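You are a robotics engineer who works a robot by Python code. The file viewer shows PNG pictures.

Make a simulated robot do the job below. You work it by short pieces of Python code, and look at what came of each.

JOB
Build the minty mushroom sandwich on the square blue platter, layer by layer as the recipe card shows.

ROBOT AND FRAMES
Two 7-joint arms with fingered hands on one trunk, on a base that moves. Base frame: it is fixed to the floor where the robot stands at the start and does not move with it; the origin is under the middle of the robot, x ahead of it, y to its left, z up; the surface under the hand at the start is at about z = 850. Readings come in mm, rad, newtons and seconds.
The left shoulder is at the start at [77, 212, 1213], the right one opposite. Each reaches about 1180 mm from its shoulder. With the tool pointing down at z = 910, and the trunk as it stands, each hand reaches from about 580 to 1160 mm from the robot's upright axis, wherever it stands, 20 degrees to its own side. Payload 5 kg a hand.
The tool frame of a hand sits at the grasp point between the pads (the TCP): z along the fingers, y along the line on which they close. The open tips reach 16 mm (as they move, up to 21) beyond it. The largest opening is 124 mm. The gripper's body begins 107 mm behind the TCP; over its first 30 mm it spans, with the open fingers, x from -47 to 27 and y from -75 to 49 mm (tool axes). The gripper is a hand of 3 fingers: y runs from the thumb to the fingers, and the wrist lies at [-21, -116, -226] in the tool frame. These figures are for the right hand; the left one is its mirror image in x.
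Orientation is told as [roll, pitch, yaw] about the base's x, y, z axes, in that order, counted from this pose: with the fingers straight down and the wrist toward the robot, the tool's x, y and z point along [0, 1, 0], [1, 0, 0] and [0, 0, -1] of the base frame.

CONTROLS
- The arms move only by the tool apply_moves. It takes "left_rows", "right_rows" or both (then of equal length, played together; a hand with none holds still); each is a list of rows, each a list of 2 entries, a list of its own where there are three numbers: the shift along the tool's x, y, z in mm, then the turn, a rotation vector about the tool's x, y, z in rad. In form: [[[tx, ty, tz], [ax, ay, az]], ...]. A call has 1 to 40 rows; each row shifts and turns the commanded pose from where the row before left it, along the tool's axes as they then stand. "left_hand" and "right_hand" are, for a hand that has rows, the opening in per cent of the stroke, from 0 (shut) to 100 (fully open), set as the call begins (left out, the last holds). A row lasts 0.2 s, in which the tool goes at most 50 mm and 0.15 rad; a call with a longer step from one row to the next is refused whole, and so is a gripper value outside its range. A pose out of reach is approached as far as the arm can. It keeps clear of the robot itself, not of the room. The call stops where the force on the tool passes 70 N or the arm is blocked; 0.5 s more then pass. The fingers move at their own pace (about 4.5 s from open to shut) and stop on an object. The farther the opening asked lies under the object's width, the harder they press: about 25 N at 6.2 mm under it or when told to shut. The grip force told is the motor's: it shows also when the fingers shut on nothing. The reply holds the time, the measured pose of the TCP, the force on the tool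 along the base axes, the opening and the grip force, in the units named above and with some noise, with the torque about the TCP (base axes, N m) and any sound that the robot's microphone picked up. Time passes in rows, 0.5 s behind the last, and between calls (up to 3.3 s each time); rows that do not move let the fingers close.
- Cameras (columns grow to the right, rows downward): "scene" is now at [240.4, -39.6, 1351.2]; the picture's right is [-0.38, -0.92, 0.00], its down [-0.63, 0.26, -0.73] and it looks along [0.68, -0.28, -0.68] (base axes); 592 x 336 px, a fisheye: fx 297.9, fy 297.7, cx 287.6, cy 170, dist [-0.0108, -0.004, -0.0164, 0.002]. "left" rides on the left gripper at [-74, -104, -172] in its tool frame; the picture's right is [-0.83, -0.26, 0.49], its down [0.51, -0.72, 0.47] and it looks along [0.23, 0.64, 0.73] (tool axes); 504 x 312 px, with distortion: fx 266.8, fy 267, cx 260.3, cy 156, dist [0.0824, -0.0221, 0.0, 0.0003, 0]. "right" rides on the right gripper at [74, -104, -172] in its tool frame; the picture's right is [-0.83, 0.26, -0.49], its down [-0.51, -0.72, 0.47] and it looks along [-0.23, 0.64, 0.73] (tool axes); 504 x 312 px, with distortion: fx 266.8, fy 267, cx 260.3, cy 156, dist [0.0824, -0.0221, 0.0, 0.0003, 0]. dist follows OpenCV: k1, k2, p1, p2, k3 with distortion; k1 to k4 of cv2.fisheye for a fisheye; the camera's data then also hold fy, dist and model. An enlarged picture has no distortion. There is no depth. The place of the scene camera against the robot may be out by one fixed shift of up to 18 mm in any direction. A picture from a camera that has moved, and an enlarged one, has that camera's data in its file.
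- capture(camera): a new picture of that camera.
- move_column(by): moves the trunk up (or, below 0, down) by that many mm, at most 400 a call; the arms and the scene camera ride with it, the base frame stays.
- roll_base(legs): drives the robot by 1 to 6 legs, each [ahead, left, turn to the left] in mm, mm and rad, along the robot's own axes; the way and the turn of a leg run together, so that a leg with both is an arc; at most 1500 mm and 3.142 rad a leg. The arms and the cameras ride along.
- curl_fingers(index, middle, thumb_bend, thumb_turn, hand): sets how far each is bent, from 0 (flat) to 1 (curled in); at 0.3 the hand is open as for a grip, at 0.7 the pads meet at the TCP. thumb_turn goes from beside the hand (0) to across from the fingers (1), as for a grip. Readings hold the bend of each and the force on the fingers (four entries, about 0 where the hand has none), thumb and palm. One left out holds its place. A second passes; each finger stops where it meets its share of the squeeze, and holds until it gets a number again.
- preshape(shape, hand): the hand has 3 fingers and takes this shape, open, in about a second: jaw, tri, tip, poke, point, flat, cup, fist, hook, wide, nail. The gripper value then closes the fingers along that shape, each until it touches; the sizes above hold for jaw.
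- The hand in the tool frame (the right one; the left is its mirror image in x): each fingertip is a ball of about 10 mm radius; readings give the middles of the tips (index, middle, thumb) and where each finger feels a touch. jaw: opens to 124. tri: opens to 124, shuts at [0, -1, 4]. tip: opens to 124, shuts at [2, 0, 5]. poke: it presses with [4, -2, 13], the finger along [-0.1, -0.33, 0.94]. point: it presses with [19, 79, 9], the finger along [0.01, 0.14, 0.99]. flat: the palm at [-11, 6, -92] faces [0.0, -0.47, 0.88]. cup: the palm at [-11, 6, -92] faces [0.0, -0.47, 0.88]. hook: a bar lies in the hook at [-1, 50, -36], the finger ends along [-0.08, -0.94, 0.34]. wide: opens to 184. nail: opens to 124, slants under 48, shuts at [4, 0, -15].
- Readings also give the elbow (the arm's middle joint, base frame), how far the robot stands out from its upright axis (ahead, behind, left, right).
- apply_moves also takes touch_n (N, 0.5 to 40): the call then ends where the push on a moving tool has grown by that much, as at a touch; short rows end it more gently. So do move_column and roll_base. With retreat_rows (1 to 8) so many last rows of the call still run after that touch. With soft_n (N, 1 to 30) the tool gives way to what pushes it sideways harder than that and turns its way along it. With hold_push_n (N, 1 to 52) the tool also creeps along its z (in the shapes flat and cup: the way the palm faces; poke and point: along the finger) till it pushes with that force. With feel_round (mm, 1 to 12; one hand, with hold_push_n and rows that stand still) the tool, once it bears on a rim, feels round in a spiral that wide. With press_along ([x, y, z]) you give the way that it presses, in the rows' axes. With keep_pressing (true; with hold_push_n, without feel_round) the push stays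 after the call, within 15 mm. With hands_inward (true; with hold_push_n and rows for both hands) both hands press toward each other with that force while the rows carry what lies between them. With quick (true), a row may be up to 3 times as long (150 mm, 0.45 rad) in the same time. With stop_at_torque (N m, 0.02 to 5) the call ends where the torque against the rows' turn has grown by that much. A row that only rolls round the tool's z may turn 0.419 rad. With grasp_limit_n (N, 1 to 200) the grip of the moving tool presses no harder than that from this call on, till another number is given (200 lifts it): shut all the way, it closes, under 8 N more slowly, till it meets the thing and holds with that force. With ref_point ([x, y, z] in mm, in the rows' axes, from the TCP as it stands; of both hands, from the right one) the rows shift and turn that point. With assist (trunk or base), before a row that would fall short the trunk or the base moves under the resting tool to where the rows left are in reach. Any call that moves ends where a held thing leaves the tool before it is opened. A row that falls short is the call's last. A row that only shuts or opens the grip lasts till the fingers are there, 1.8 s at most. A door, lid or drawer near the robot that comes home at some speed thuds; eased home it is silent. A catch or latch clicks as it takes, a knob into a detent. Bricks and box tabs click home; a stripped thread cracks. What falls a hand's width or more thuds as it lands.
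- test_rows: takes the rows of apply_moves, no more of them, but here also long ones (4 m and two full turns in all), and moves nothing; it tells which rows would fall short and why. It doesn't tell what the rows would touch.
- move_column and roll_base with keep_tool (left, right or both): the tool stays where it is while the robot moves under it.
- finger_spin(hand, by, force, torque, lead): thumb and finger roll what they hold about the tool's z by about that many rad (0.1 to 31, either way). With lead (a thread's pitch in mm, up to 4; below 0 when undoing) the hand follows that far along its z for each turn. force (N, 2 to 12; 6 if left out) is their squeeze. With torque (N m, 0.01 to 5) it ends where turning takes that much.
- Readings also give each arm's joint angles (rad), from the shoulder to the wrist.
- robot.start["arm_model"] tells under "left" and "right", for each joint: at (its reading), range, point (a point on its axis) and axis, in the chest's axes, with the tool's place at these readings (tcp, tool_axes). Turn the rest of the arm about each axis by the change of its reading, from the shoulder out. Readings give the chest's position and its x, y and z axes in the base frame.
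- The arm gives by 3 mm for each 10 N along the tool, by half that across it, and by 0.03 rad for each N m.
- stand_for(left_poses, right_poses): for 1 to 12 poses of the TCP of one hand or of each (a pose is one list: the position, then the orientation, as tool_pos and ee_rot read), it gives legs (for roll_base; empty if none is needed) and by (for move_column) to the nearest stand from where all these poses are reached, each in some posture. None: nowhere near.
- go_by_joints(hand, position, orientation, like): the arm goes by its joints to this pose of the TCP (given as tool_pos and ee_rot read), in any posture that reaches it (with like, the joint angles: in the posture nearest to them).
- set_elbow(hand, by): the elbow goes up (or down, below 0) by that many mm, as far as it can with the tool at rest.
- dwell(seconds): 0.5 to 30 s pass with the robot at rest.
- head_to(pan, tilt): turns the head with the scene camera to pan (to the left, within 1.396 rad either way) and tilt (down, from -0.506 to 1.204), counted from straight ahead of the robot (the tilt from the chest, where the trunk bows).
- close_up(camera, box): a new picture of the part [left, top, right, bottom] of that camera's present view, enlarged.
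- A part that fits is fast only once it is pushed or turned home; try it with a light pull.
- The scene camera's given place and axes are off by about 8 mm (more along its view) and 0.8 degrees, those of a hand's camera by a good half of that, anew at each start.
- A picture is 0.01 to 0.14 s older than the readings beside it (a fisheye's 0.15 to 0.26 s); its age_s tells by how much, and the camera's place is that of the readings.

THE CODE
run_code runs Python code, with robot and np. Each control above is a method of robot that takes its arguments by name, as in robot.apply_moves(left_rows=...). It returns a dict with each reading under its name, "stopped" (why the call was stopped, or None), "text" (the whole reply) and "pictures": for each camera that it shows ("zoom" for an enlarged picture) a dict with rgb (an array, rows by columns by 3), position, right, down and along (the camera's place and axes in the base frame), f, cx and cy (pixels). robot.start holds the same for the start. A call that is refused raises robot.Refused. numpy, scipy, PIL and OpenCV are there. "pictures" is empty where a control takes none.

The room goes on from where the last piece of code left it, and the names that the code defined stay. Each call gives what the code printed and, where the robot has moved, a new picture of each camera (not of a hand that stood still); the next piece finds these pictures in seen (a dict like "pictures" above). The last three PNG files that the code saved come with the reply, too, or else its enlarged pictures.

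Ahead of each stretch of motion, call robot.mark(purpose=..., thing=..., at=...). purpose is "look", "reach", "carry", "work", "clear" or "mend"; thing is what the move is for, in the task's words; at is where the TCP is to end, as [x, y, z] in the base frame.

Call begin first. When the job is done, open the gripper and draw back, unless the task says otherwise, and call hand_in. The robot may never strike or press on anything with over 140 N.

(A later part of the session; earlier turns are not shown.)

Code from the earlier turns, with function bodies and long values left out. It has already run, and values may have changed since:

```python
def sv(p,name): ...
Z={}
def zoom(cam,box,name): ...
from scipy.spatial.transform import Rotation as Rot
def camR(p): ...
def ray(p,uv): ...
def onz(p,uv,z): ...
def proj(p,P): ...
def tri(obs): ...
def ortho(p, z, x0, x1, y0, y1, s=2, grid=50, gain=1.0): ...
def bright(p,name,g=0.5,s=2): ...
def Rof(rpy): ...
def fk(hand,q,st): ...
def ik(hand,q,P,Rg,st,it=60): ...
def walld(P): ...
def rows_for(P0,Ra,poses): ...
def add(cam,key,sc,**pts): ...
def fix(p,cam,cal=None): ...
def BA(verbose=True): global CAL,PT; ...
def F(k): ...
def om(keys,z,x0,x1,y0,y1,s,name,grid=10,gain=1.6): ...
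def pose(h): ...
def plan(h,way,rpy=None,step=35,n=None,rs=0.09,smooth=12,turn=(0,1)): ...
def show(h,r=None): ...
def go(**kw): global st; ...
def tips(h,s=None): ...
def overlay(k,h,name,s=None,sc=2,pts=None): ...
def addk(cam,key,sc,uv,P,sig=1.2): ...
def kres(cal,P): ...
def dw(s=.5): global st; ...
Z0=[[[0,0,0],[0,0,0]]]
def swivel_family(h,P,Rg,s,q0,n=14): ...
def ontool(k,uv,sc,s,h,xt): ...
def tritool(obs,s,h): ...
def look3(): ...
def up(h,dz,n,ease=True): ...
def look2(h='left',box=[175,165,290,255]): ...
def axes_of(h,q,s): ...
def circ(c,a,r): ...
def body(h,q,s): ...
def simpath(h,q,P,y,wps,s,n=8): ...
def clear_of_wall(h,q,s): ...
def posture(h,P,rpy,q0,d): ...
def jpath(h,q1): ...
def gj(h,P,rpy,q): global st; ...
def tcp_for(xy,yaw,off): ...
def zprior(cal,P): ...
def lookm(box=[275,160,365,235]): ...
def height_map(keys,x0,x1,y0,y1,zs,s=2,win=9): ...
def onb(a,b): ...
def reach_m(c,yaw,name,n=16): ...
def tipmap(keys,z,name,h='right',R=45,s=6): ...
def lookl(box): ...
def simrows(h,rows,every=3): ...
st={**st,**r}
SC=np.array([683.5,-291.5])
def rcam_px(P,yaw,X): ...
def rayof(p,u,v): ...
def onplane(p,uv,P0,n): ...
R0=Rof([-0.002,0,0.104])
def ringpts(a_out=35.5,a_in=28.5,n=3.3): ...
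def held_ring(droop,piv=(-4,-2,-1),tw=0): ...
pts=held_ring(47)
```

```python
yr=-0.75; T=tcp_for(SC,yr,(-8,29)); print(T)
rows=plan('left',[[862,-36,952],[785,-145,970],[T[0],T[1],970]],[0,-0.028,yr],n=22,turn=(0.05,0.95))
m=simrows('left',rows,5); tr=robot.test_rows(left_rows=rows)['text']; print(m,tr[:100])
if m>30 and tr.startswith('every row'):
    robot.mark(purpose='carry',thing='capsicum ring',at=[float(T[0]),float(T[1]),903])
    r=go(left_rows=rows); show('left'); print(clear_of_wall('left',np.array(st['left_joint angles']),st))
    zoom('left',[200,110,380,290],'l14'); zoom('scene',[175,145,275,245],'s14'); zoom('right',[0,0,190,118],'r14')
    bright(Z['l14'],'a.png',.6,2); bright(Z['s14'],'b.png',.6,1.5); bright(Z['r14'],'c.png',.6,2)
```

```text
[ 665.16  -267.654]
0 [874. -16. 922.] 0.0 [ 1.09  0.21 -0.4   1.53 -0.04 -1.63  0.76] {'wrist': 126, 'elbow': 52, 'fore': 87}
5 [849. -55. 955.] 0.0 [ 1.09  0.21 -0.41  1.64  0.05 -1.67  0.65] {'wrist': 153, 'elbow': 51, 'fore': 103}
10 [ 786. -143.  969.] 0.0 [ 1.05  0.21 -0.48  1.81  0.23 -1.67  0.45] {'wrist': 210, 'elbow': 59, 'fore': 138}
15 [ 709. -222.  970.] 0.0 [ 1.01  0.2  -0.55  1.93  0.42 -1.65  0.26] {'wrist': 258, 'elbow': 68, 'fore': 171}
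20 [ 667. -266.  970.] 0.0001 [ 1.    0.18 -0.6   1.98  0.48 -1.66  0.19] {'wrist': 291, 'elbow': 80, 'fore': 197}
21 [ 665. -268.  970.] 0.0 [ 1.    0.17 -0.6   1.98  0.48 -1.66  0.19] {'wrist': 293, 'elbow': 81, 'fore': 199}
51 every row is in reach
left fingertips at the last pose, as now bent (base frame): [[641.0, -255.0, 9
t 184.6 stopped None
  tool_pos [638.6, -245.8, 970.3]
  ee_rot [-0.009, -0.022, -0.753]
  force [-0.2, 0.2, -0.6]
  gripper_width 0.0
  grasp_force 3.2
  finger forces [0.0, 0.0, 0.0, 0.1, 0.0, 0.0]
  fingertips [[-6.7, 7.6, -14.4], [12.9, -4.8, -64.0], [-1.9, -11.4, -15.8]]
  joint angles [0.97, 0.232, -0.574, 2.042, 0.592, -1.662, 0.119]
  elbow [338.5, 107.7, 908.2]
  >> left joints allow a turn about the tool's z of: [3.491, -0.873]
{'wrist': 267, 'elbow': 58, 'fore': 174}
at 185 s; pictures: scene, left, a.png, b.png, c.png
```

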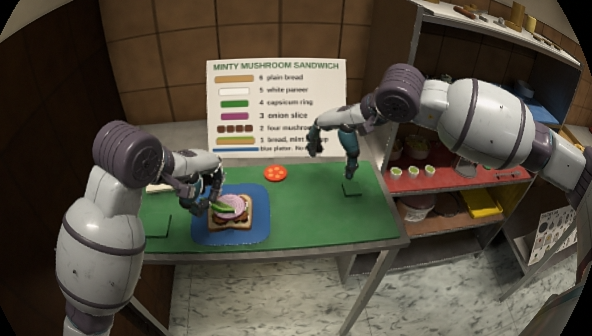

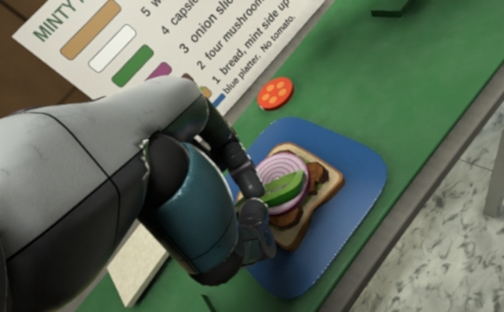

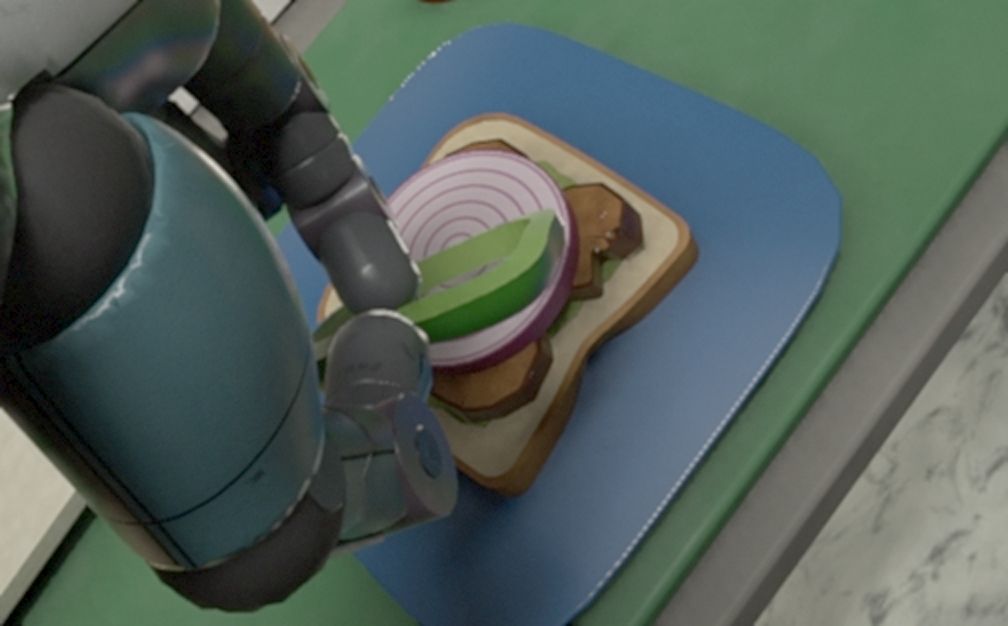

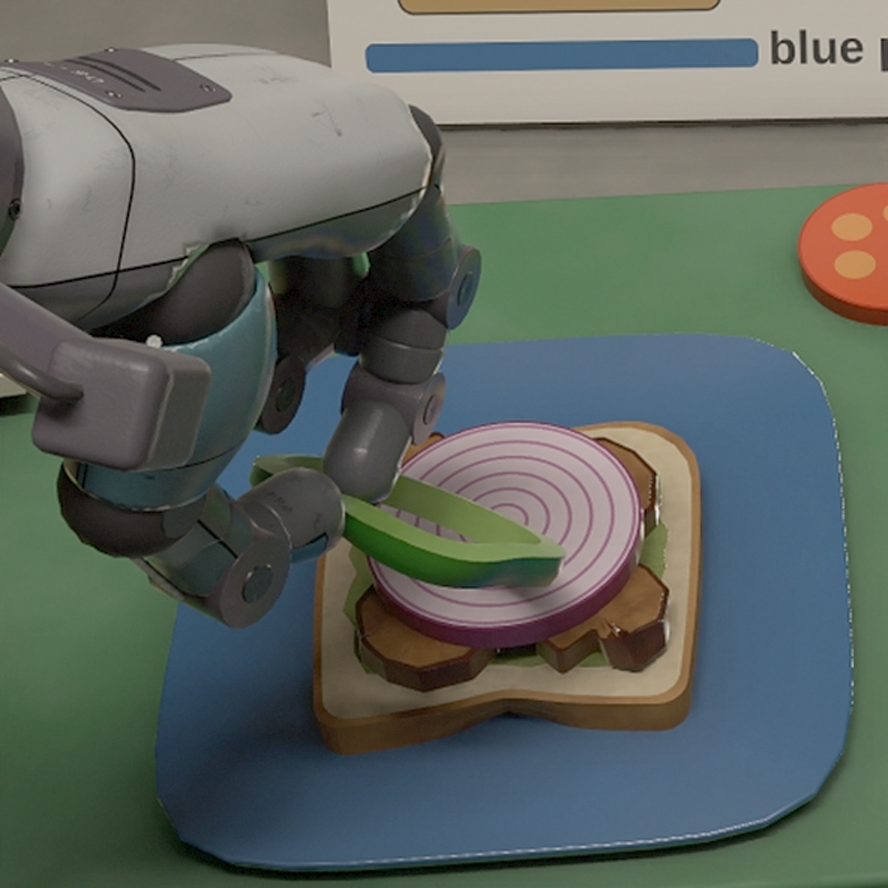

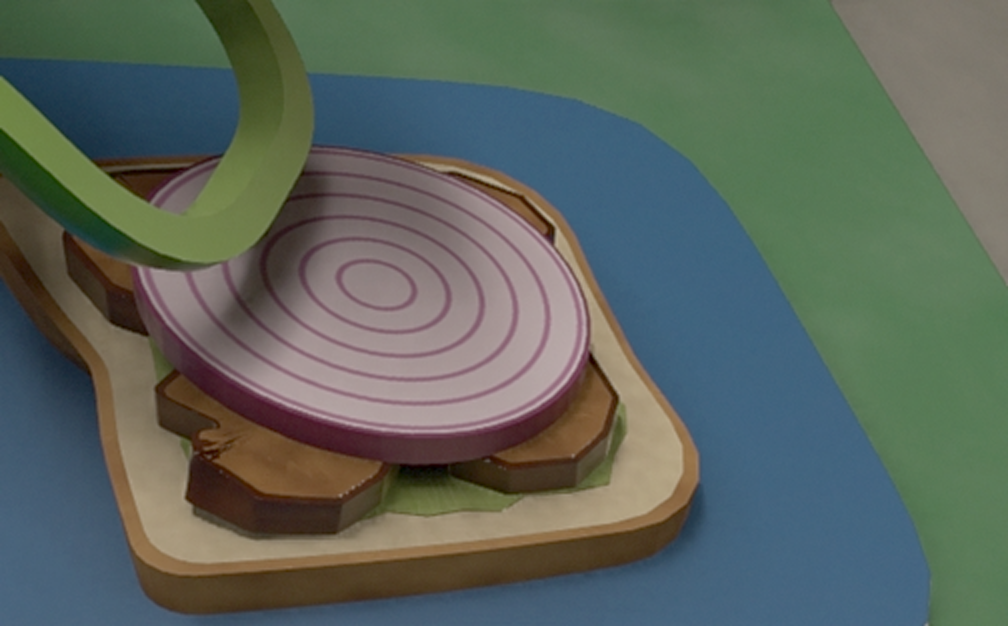

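```python
print(r['text'][:900])
print(np.round([np.r_[a,b] for a,b in rows],3))
def tf(rows): return robot.test_rows(left_rows=rows)['text'].split('frame):')[-1][:90]
print(tips('left').round(1))
print(tf([[[0,0,0],[0,0,0]]]));print(tf([[[0,34,0],[0,0,0]]]));print(tf([[[-40,0,0],[0,0,0]]]));print(tf([[[0,0,0],[0,0,-.5]]]))
```

```text
t: 184.6
left_tool_pos: [638.6, -245.8, 970.3]
left_ee_rot: [-0.009, -0.022, -0.753]
left_force: [-0.2, 0.2, -0.6]
left_ft_torque: [-0.06, -0.01, -0.02]
left_gripper_width: 0.0
left_grasp_force: 3.2
left_shape: nail
left_bend: [0.75, 0.97, 0.52, 1.0]
left_finger forces: [0.0, 0.0, 0.0, 0.1, 0.0, 0.0]
left_fingertips: [[-6.7, 7.6, -14.4], [12.9, -4.8, -64.0], [-1.9, -11.4, -15.8]]
left_joint angles: [0.97, 0.232, -0.574, 2.042, 0.592, -1.662, 0.119]
left_elbow: [338.5, 107.7, 908.2]
right_tool_pos: [659.8, -539.2, 985.6]
right_ee_rot: [-0.005, -0.004, 0.347]
right_force: [-0.1, -0.3, -0.4]
right_ft_torque: [0.0, -0.03, 0.05]
right_gripper_width: 87.1
right_grasp_force: 0.2
right_shape: jaw
right_bend: [0.42, 0.42, 0.42, 0.99]
right_finger forces: [0.0, 0.1, 0.1, 0.0, 0.0, 0.0]
right_fingertips: [[8.2, 53.2, 5.3], [-15.7, 53.0, 4.9], [-0.7, -53.7, 4.0]]
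right_joint angles: [1.312, 1.3, -1.
[[ -0.697  -1.022  -1.675  -0.     -0.      0.   ]
 [ -2.004  -2.942  -4.811   0.     -0.      0.007]
 [ -3.226  -4.687  -7.567   0.     -0.001   0.022]
 [ -4.573  -6.527  -9.378   0.     -0.001   0.036]
 [ -6.612  -9.619  -8.132   0.     -0.001   0.048]
 [ -9.441 -13.523  -4.366   0.     -0.002   0.059]
 [-11.85  -15.327  -3.088   0.     -0.002   0.067]
 [-13.91  -15.699  -3.209   0.     -0.002   0.074]
 [-15.87  -15.436  -3.347   0.     -0.002   0.079]
 [-17.637 -14.635  -3.409   0.001  -0.002   0.083]
 [-18.749 -13.85   -2.923   0.001  -0.002   0.084]
 [-18.681 -14.17   -1.051   0.001  -0.002   0.084]
 [-19.101 -13.108  -0.294   0.001  -0.002   0.083]
 [-19.431 -11.123  -0.214   0.     -0.002   0.079]
 [-19.192  -9.05   -0.158   0.     -0.002   0.074]
 [-18.351  -7.045  -0.106   0.     -0.002   0.067]
 [-16.917  -5.222  -0.062   0.     -0.002   0.059]
 [-14.918  -3.664  -0.029   0.     -0.001   0.048]
 [-12.393  -2.419  -0.006   0.     -0.001   0.036]
 [ -9.387  -1.483   0.005   0.     -0.001   0.022]
 [ -5.934  -0.803   0.007   0.     -0.      0.007]
 [ -2.066  -0.265   0.003   0.      0.      0.   ]]
[[ 640.5 -255.4  984.9]
 [ 642.  -231.1 1034. ]
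 [ 628.2 -240.1  985.9]]
 [[641.0, -255.0, 984.0], [645.0, -232.0, 1033.0], [629.0, -238.0, 985.0]]
 [[666.0, -278.0, 985.0], [670.0, -255.0, 1034.0], [654.0, -261.0, 986.0]]
 [[614.0, -284.0, 984.0], [618.0, -261.0, 1034.0], [602.0, -267.0, 986.0]]
 [[646.0, -253.0, 984.0], [638.0, -230.0, 1033.0], [627.0, -244.0, 985.0]]
at 185 s; pictures: scene
```

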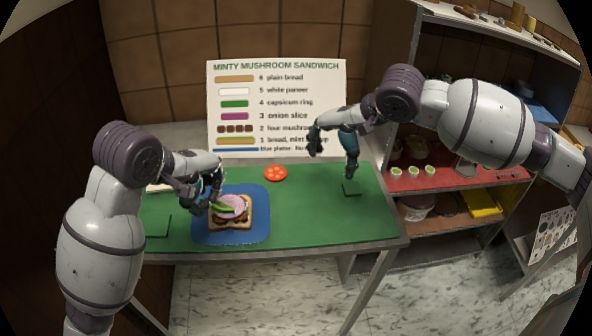

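```python
print(R0.round(3))
R0=np.array([[0,1,0],[1,0,0],[0,0,-1.]])
import types,dis
used=set()
for k_,v_ in list(globals().items()):
    if isinstance(v_,types.FunctionType) and v_.__code__.co_filename.startswith('code'):
        used|={i.argval for i in dis.get_instructions(v_) if i.opname=='LOAD_GLOBAL' and i.argval in globals() and not callable(globals()[i.argval]) and not isinstance(globals()[i.argval],types.ModuleType)}
print(used)
print(tips('left').round(1))
pts=held_ring(47); print(min(p_[:,2].min() for p_ in pts))
overlay('l14','left','a',pts=pts); overlay('s14','left','b',sc=1.5,pts=pts); overlay('r14','left','c',pts=pts)
```

```text
[[-0.104  0.995  0.   ]
 [ 0.995  0.104 -0.002]
 [-0.002 -0.    -1.   ]]
{'EX', 'st', 'R0', 'EY', 'PT', 'wc', 'robot', 'CAL', 'KNOWN', 'BC', 'wn', 'AM', 'OBS', 'Z'}
[[ 639.4 -255.6  984.9]
 [ 643.3 -231.7 1034.1]
 [ 628.8 -239.1  985.9]]
919.7810278669424
at 185 s; pictures: a.png, b.png, c.png
```

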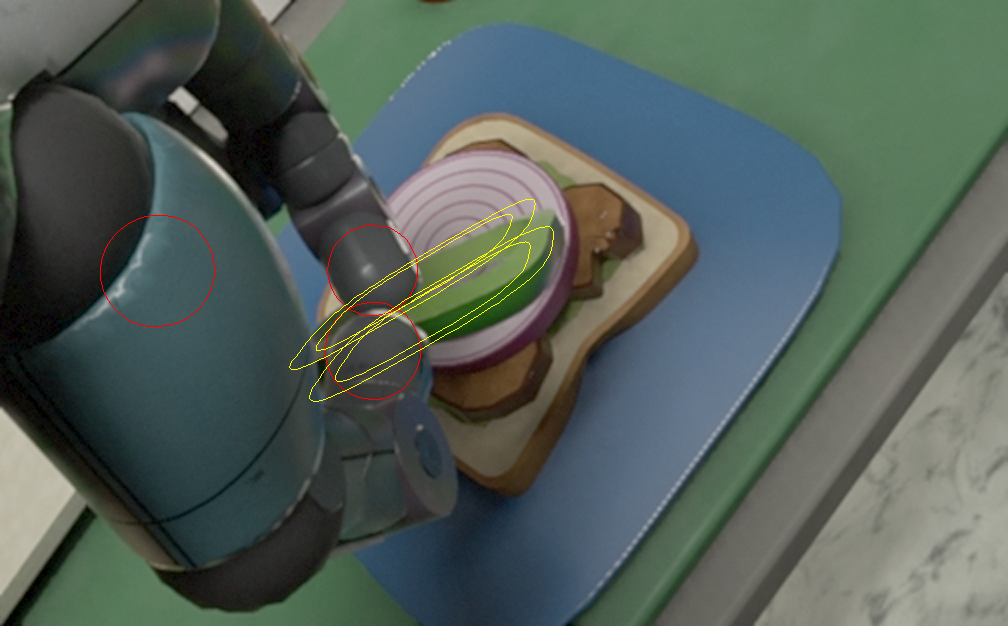

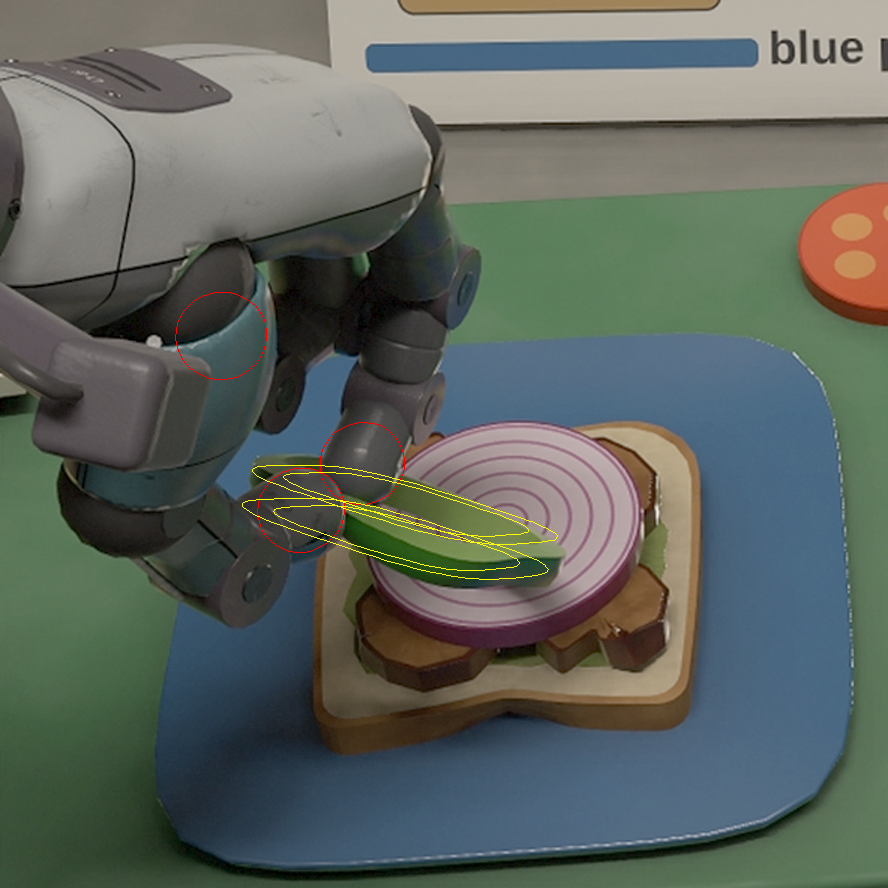

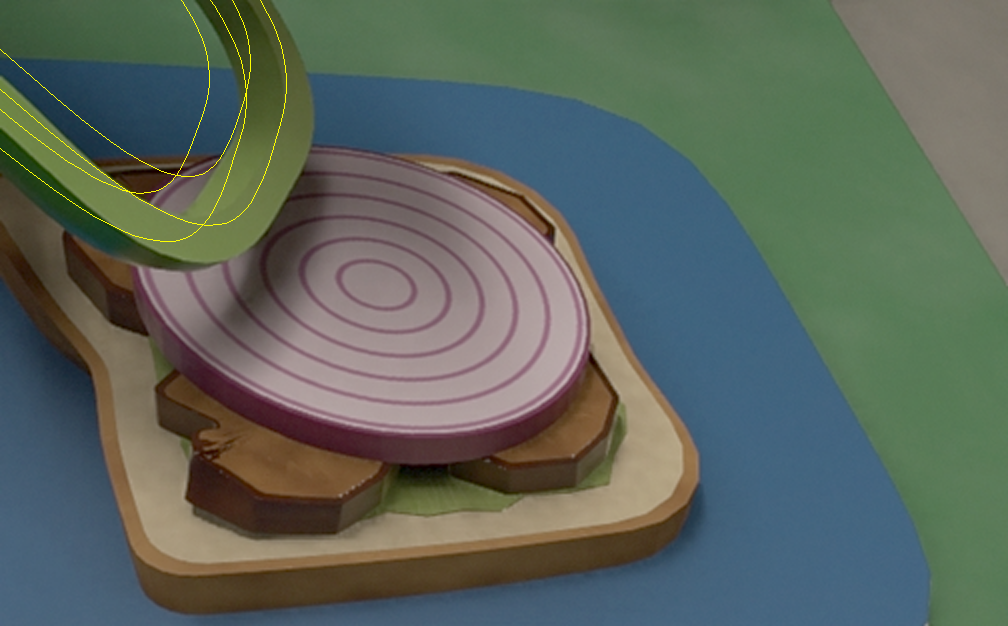

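```python
def ws(s_,z_): return [*tcp_for(SC,yr,(-5,s_)),z_]
robot.mark(purpose='carry',thing='capsicum ring',at=[float(v) for v in ws(30,905)])
rows=plan('left',[ws(22,967),ws(12,956),ws(21,945),ws(27,933),ws(30,918),ws(30,907)],[0,-0.025,yr],n=18,smooth=3)
m=simrows('left',rows,3)
if m>30:
    r=go(left_rows=rows); show('left')
    zoom('left',[200,110,380,290],'l14'); zoom('scene',[180,160,275,245],'s14'); zoom('right',[0,0,190,118],'r14')
    bright(Z['s14'],'b.png',.6,1.5); bright(Z['r14'],'c.png',.6,2); om(['s14','l14','r14'],909,630,740,-347,-237,4,'map')
```

```text
0 [ 639. -246.  970.] 0.0 [ 0.97  0.23 -0.57  2.05  0.59 -1.67  0.12] {'wrist': 268, 'elbow': 58, 'fore': 174}
3 [ 649. -255.  969.] 0.0 [ 0.98  0.22 -0.58  2.01  0.58 -1.65  0.12] {'wrist': 273, 'elbow': 63, 'fore': 180}
6 [ 667. -270.  967.] 0.0 [ 1.01  0.19 -0.6   1.96  0.57 -1.63  0.11] {'wrist': 283, 'elbow': 73, 'fore': 190}
9 [ 675. -276.  950.] 0.0 [ 1.    0.18 -0.61  1.92  0.55 -1.59  0.1 ] {'wrist': 288, 'elbow': 77, 'fore': 194}
12 [ 666. -269.  928.] 0.0 [ 0.96  0.21 -0.62  1.94  0.54 -1.56  0.09] {'wrist': 284, 'elbow': 71, 'fore': 189}
15 [ 665. -267.  911.] 0.0001 [ 0.94  0.22 -0.62  1.93  0.53 -1.53  0.08] {'wrist': 283, 'elbow': 70, 'fore': 188}
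17 [ 665. -267.  907.] 0.0 [ 0.93  0.22 -0.62  1.93  0.52 -1.52  0.08] {'wrist': 283, 'elbow': 70, 'fore': 188}
t 188.9 stopped None
  tool_pos [666.5, -266.7, 905.6]
  ee_rot [0.0, -0.023, -0.752]
  force [-0.6, -0.2, -0.1]
  gripper_width 0.0
  grasp_force 2.4
  finger forces [0.0, 0.0, 0.0, 0.0, 0.0, 0.1]
  fingertips [[-6.7, 7.6, -14.4], [12.9, -4.8, -64.0], [-1.9, -11.4, -15.8]]
  joint angles [0.967, 0.26, -0.674, 1.922, 0.562, -1.489, 0.12]
  elbow [335.2, 117.2, 911.2]
  >> left joints allow a turn about the tool's z of: [3.491, -1.745]
at 189 s; pictures: scene, left, b.png, c.png, map.png
```

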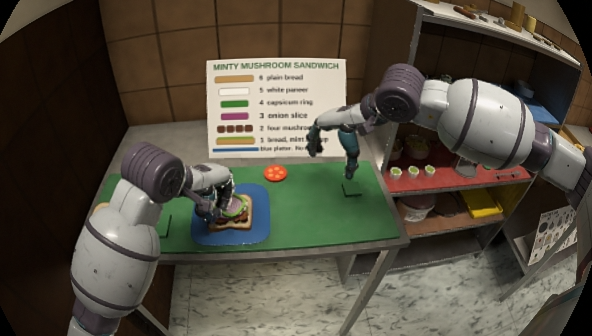

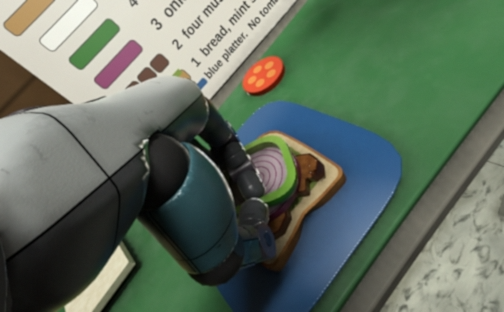

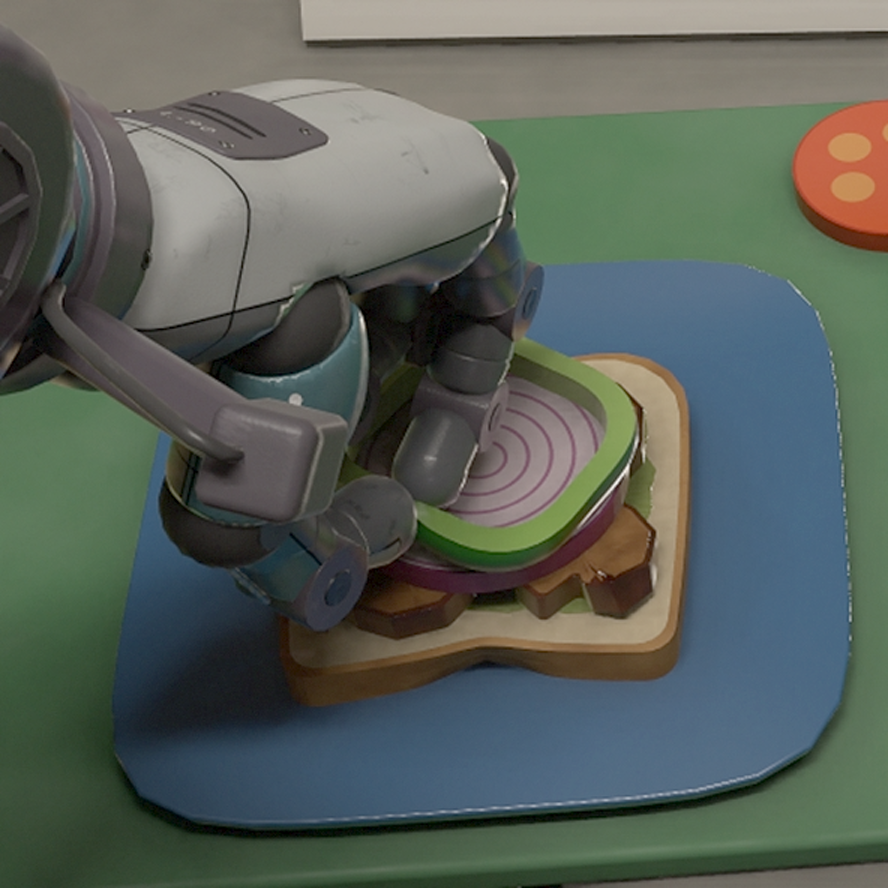

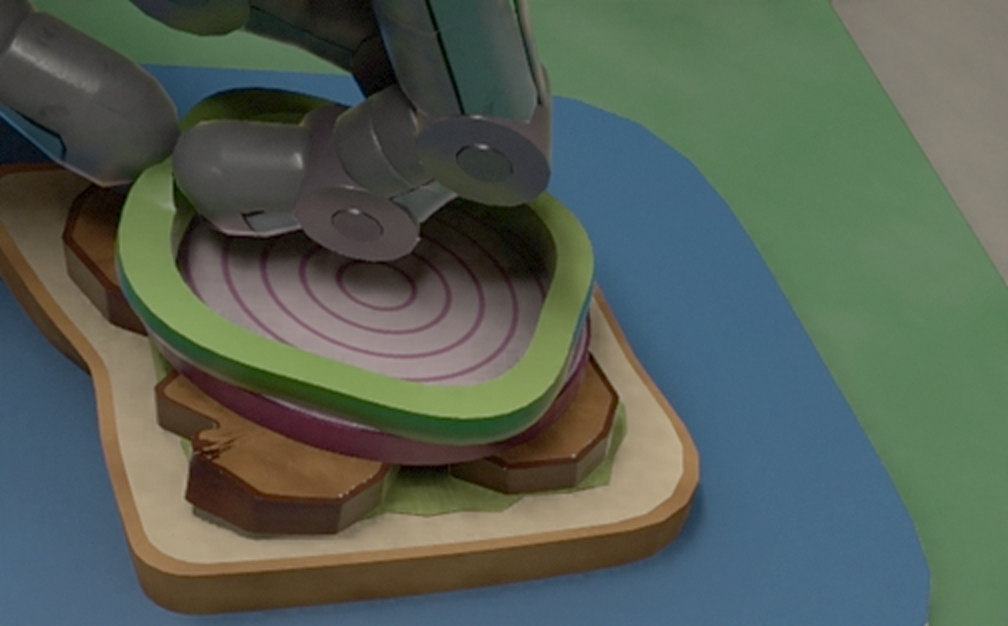

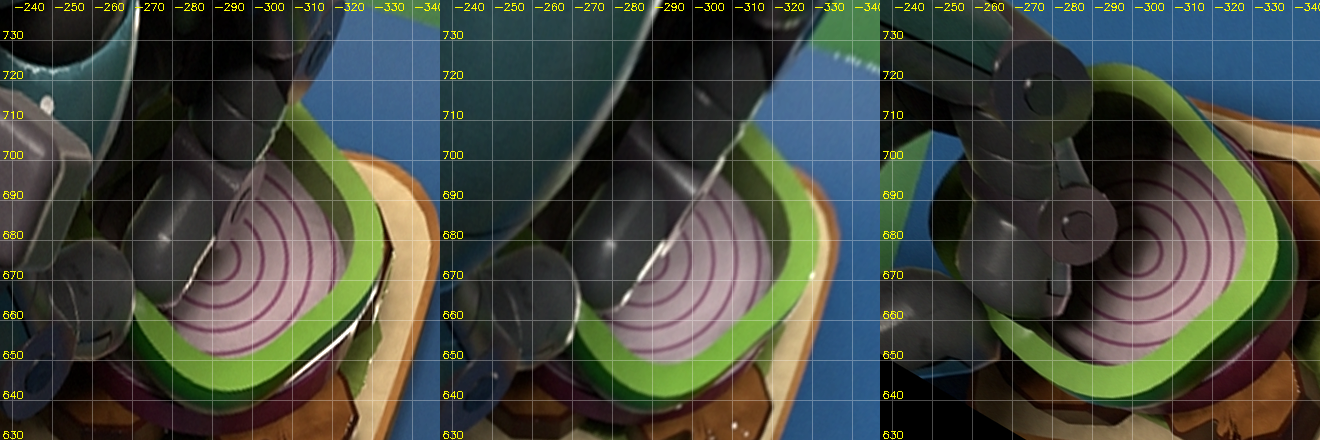

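```python
robot.mark(purpose='clear',thing='capsicum ring',at=[666.5,-266.7,935])
r=go(left_rows=up('left',-2,1)+Z0*2,left_hand=15); show('left')
zoom('scene',[180,160,275,245],'s14'); zoom('right',[0,0,190,118],'r14')
bright(Z['s14'],'b.png',.6,1.5); bright(Z['r14'],'c.png',.6,2)
```

```text
t 189.9 stopped None
  tool_pos [665.6, -266.0, 902.9]
  ee_rot [0.0, -0.023, -0.752]
  force [-0.3, 0.9, 0.2]
  gripper_width 17.2
  grasp_force 0.1
  finger forces [0.0, 0.0, 0.1, 0.1, 0.0, 0.0]
  fingertips [[-4.7, 20.1, -14.7], [12.5, -5.3, -56.1], [-3.4, -20.1, -16.5]]
  joint angles [0.963, 0.26, -0.674, 1.92, 0.56, -1.485, 0.119]
  elbow [336.1, 119.5, 911.3]
  >> left_mean force: [-0.2, -0.21, -0.22]
  >> right_mean force: [-0.01, 0.13, -0.17]
  >> left joints allow a turn about the tool's z of: [3.491, -1.745]
at 190 s; pictures: scene, left, r14.png, b.png, c.png
```

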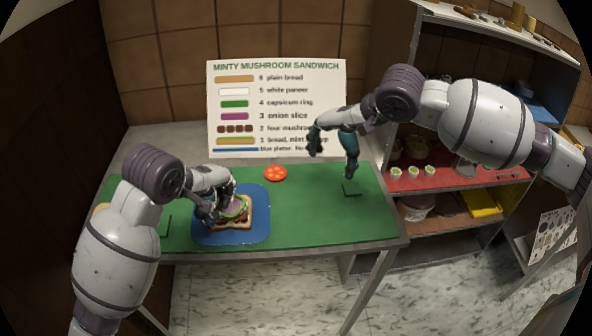

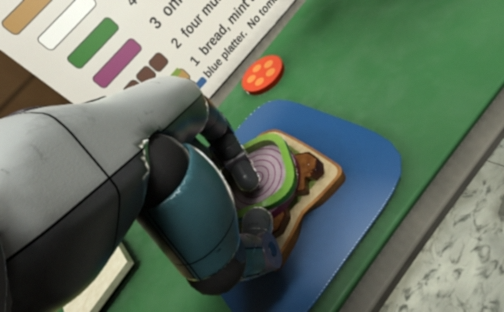

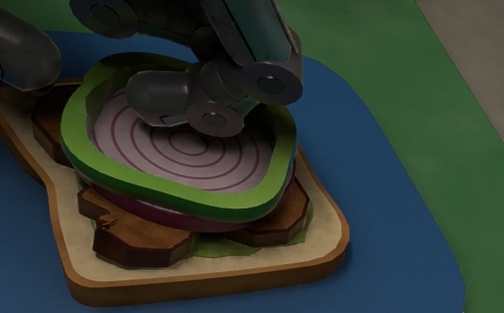

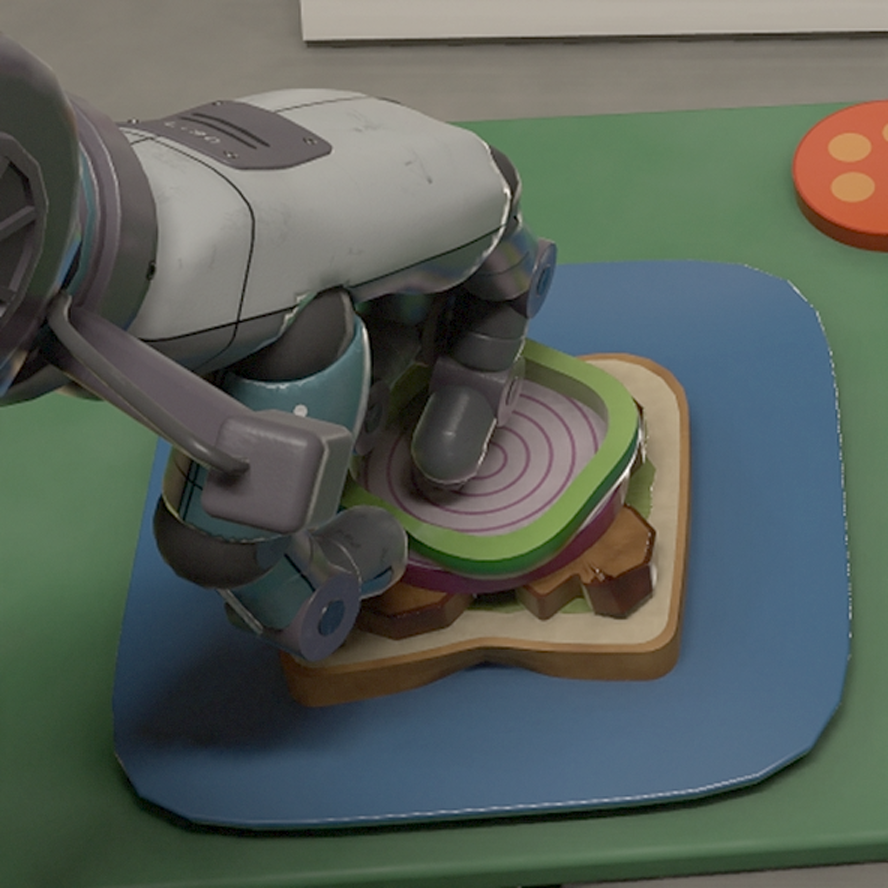

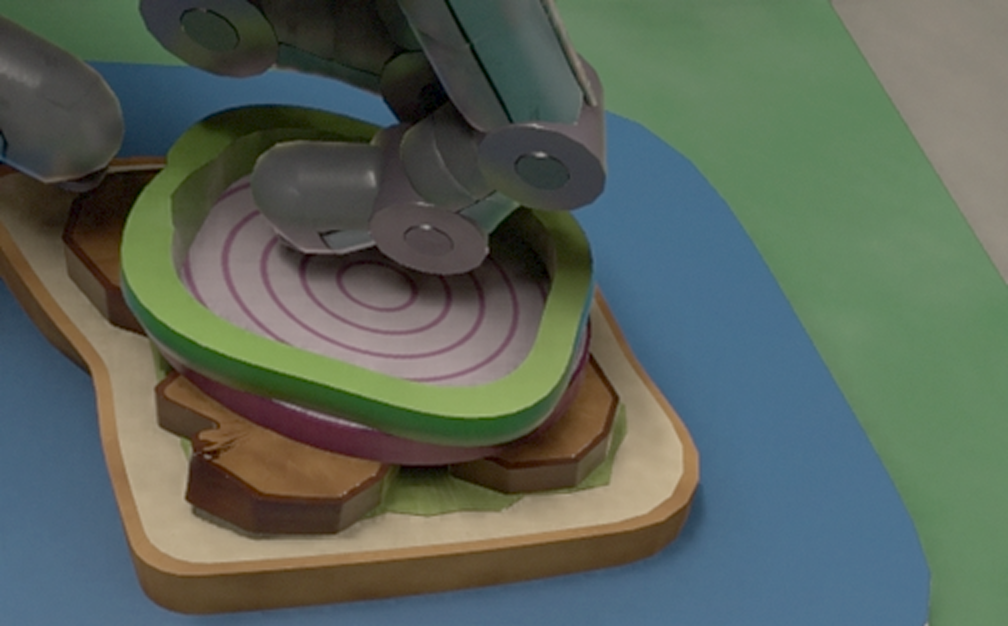

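```python
yp=-0.178; TP=tcp_for((860.7,-131.9),yp,(2,0)); print(TP)
rows=plan('left',[[665.6,-266,935],[760,-205,938],[TP[0],TP[1],920]],[0,0,yp],n=15,turn=(.2,1),smooth=8)
m=simrows('left',rows,4); tr=robot.test_rows(left_rows=rows)['text']; print(m,tr[:160])
if m>25 and tr.startswith('every row'):
    robot.mark(purpose='reach',thing='white paneer',at=[float(TP[0]),float(TP[1]),879])
    r=go(left_rows=rows); 
    r=robot.preshape(shape='jaw',hand='left'); st={**st,**r}; show('left'); print(clear_of_wall('left',np.array(st['left_joint angles']),st))
    zoom('scene',[180,160,275,245],'sP'); zoom('right',[0,0,190,118],'rP'); om(['sP','rP'],909,620,750,-357,-227,4,'map2')
    zoom('left',[180,130,400,310],'l14'); zoom('scene',[130,150,195,210],'s14'); om(['s14','l14'],880.6,795,925,-197,-67,4,'map',gain=1.3)
```

```text
[ 860.346 -133.868]
0 [ 666. -266.  906.] 0.0 [ 0.96  0.26 -0.67  1.93  0.56 -1.49  0.12] {'wrist': 281, 'elbow': 47, 'fore': 177}
4 [ 697. -246.  936.] 0.0 [ 1.02  0.26 -0.63  1.89  0.59 -1.53  0.13] {'wrist': 258, 'elbow': 39, 'fore': 160}
8 [ 784. -188.  934.] 0.0 [ 1.08  0.26 -0.57  1.72  0.5  -1.49  0.21] {'wrist': 208, 'elbow': 33, 'fore': 126}
12 [ 850. -141.  922.] 0.0 [ 1.13  0.24 -0.53  1.56  0.37 -1.46  0.33] {'wrist': 176, 'elbow': 37, 'fore': 107}
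14 [ 860. -134.  920.] 0.0 [ 1.14  0.23 -0.53  1.53  0.35 -1.46  0.35] {'wrist': 171, 'elbow': 38, 'fore': 105}
33 every row is in reach
left fingertips at the last pose, as now bent (base frame): [[879.0, -142.0, 937.0], [858.0, -120.0, 979.0], [840.0, -133.0, 938.0]]
t 194.1 stopped None
  tool_pos [860.9, -134.8, 921.9]
  ee_rot [0.002, -0.002, -0.178]
  force [0.0, 0.0, 0.8]
  gripper_width 112.7
  grasp_force 0.1
  finger forces [0.0, 0.1, 0.1, 0.1, 0.1, 0.0]
  fingertips [[-7.4, 70.4, 3.7], [16.4, 63.0, 5.7], [-0.5, -68.2, 3.2]]
  joint angles [1.143, 0.23, -0.529, 1.529, 0.351, -1.459, 0.347]
  elbow [401.3, 111.0, 964.9]
{'wrist': 172, 'elbow': 40, 'fore': 106}
at 194 s; pictures: scene, left, l14.png, s14.png, map.png
```

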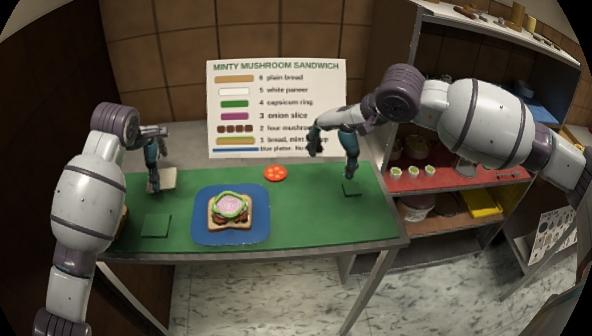

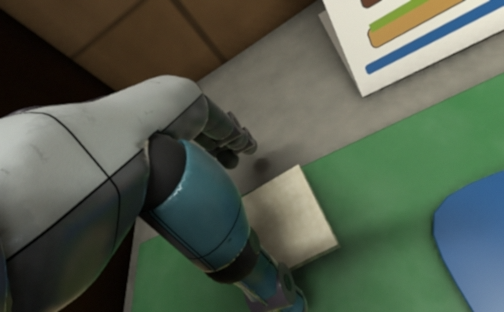

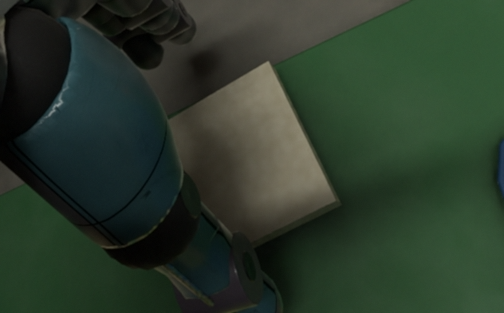

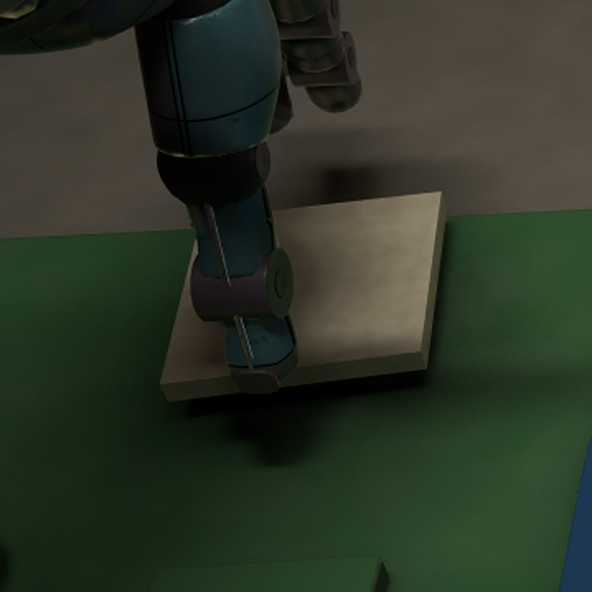

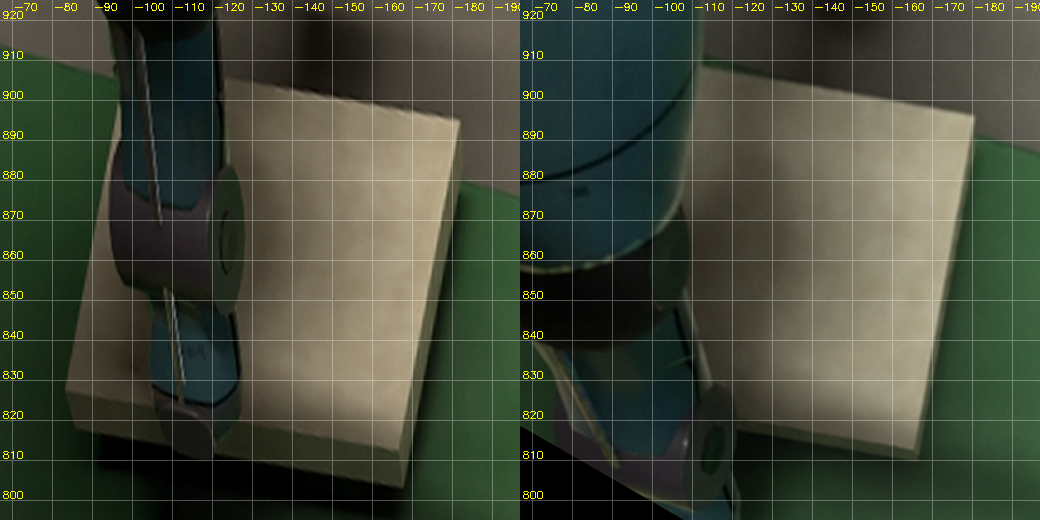

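```python
TP=tcp_for((861.3,-132),yp,(2,-1))
r=go(left_rows=plan('left',[[TP[0],TP[1],903],[TP[0],TP[1],879.3]],[0,0,yp],n=6,smooth=5),left_hand=82); show('left'); print(tips('left').round(1))
e=np.array(st['left_tool_pos'])-[TP[0],TP[1],879.3]; print(e)
if np.abs(e).max()<2.5:
    r=go(left_rows=(plan('left',[[TP[0],TP[1],879]],[0,0,yp],n=1) if abs(e[2])>.8 else Z0)+Z0*5,left_hand=62,grasp_limit_n=2.0); show('left'); print(tips('left').round(1))
zoom('left',[180,110,420,310],'l14'); zoom('scene',[130,150,195,210],'s14'); overlay('l14','left','a'); overlay('s14','left','b',sc=1.5)
```

```text
t 196.0 stopped None
  tool_pos [861.8, -133.9, 879.2]
  ee_rot [0.002, 0.0, -0.178]
  force [0.8, 0.1, -1.3]
  gripper_width 102.7
  grasp_force 0.1
  finger forces [0.0, 0.0, 0.0, 0.1, 0.0, 0.0]
  fingertips [[-9.0, 59.3, 5.7], [16.2, 59.9, 5.5], [0.3, -61.1, 4.5]]
  joint angles [1.103, 0.23, -0.538, 1.492, 0.332, -1.389, 0.342]
  elbow [384.5, 109.8, 952.3]
  >> left joints allow a turn about the tool's z of: [2.094, -2.443]
[[ 918.6 -153.2  873.5]
 [ 923.6 -128.6  873.7]
 [ 801.7 -122.8  874.7]]
[-0.13   0.245 -0.1  ]
t 198.0 stopped None
  tool_pos [861.9, -133.8, 879.1]
  ee_rot [0.002, -0.002, -0.178]
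  force [-0.3, 0.2, 0.5]
  gripper_width 77.3
  grasp_force 2.3
  finger forces [0.0, 0.0, 0.1, 0.0, 0.0, 0.0]
  fingertips [[-8.8, 49.7, 4.7], [15.2, 48.9, 3.5], [0.5, -50.9, 3.2]]
  joint angles [1.103, 0.23, -0.538, 1.492, 0.332, -1.388, 0.342]
  elbow [384.5, 109.8, 952.3]
  >> left_mean force: [0.11, 0.07, 0.17]
  >> right_mean force: [-0.2, -0.11, 0.16]
  >> left joints allow a turn about the tool's z of: [2.094, -2.443]
[[ 909.3 -151.3  874.5]
 [ 912.7 -127.5  875.7]
 [ 811.9 -124.3  875.8]]
at 198 s; pictures: scene, left, s14.png, a.png, b.png
```

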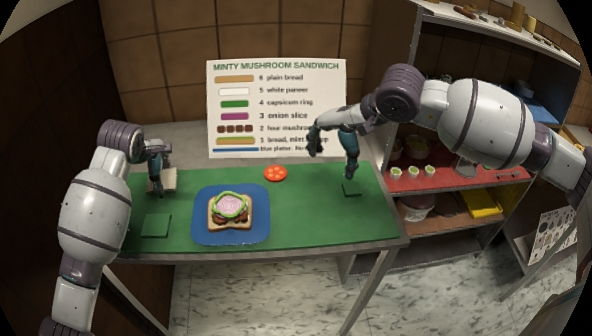

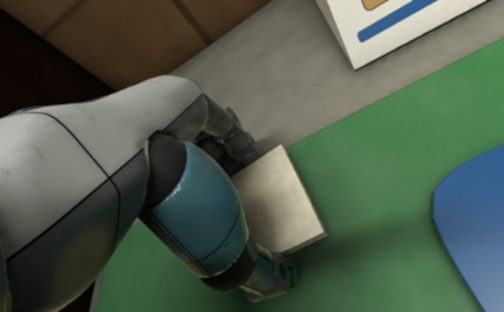

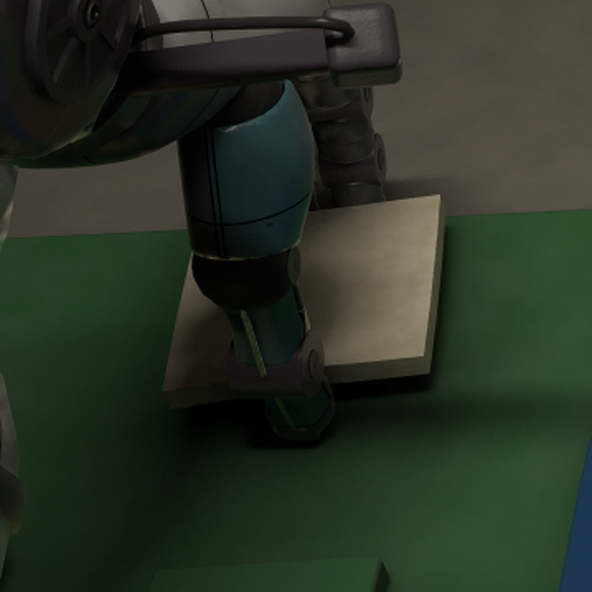

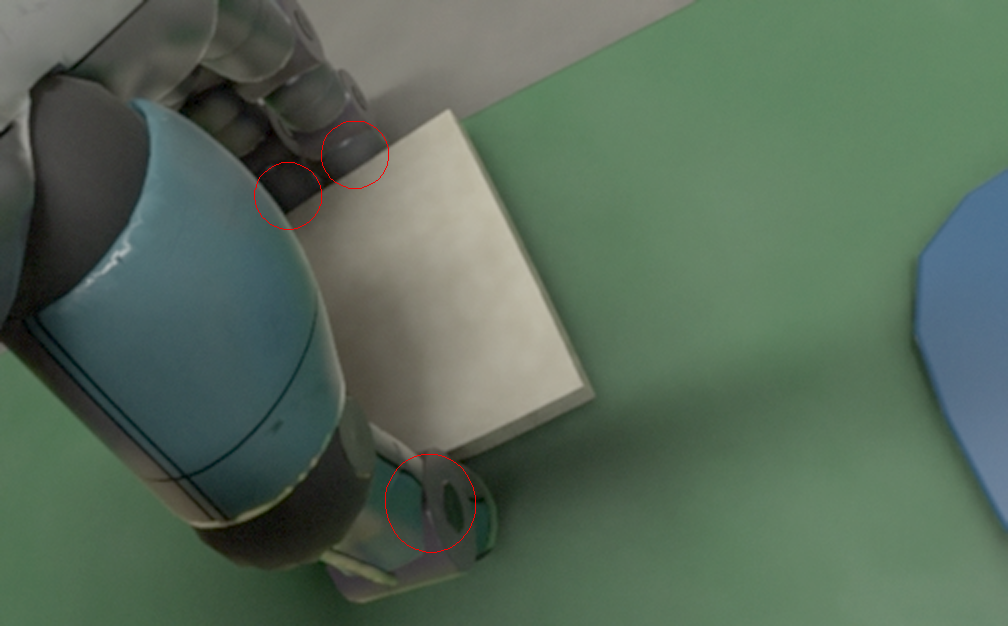

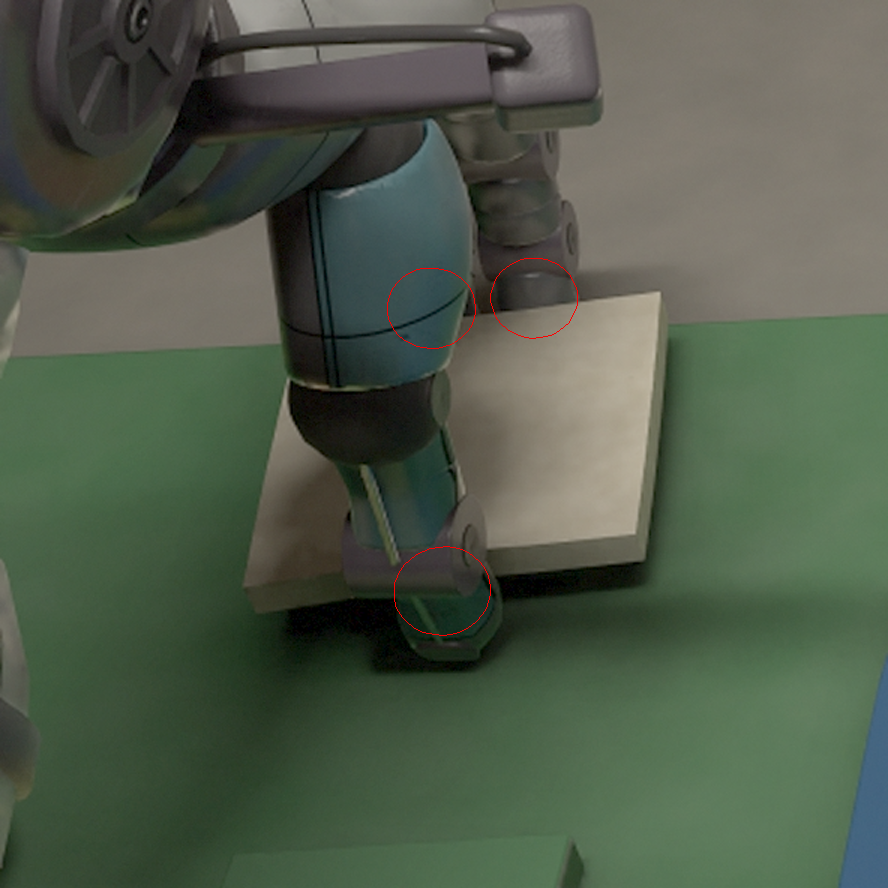

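```python
robot.mark(purpose='carry',thing='white paneer',at=[684,-293,918])
r=go(left_rows=up('left',28,6),left_hand=52,grasp_limit_n=2.0); show('left')
zoom('left',[180,110,420,310],'l14'); zoom('scene',[130,150,195,210],'s14'); overlay('l14','left','a'); overlay('s14','left','b',sc=1.5)
```

```text
t 199.4 stopped None
  tool_pos [860.0, -134.1, 906.4]
  ee_rot [0.002, -0.002, -0.178]
  force [0.5, -0.1, -1.9]
  gripper_width 77.3
  grasp_force 2.2
  finger forces [0.1, 0.1, 0.0, 0.1, 0.1, 0.1]
  fingertips [[-8.8, 49.7, 4.7], [14.5, 48.9, 4.8], [0.5, -50.9, 3.2]]
  joint angles [1.127, 0.229, -0.529, 1.515, 0.342, -1.435, 0.342]
  elbow [397.4, 107.5, 959.3]
  >> left joints allow a turn about the tool's z of: [2.269, -1.92]
at 199 s; pictures: scene, left, s14.png, a.png, b.png
```

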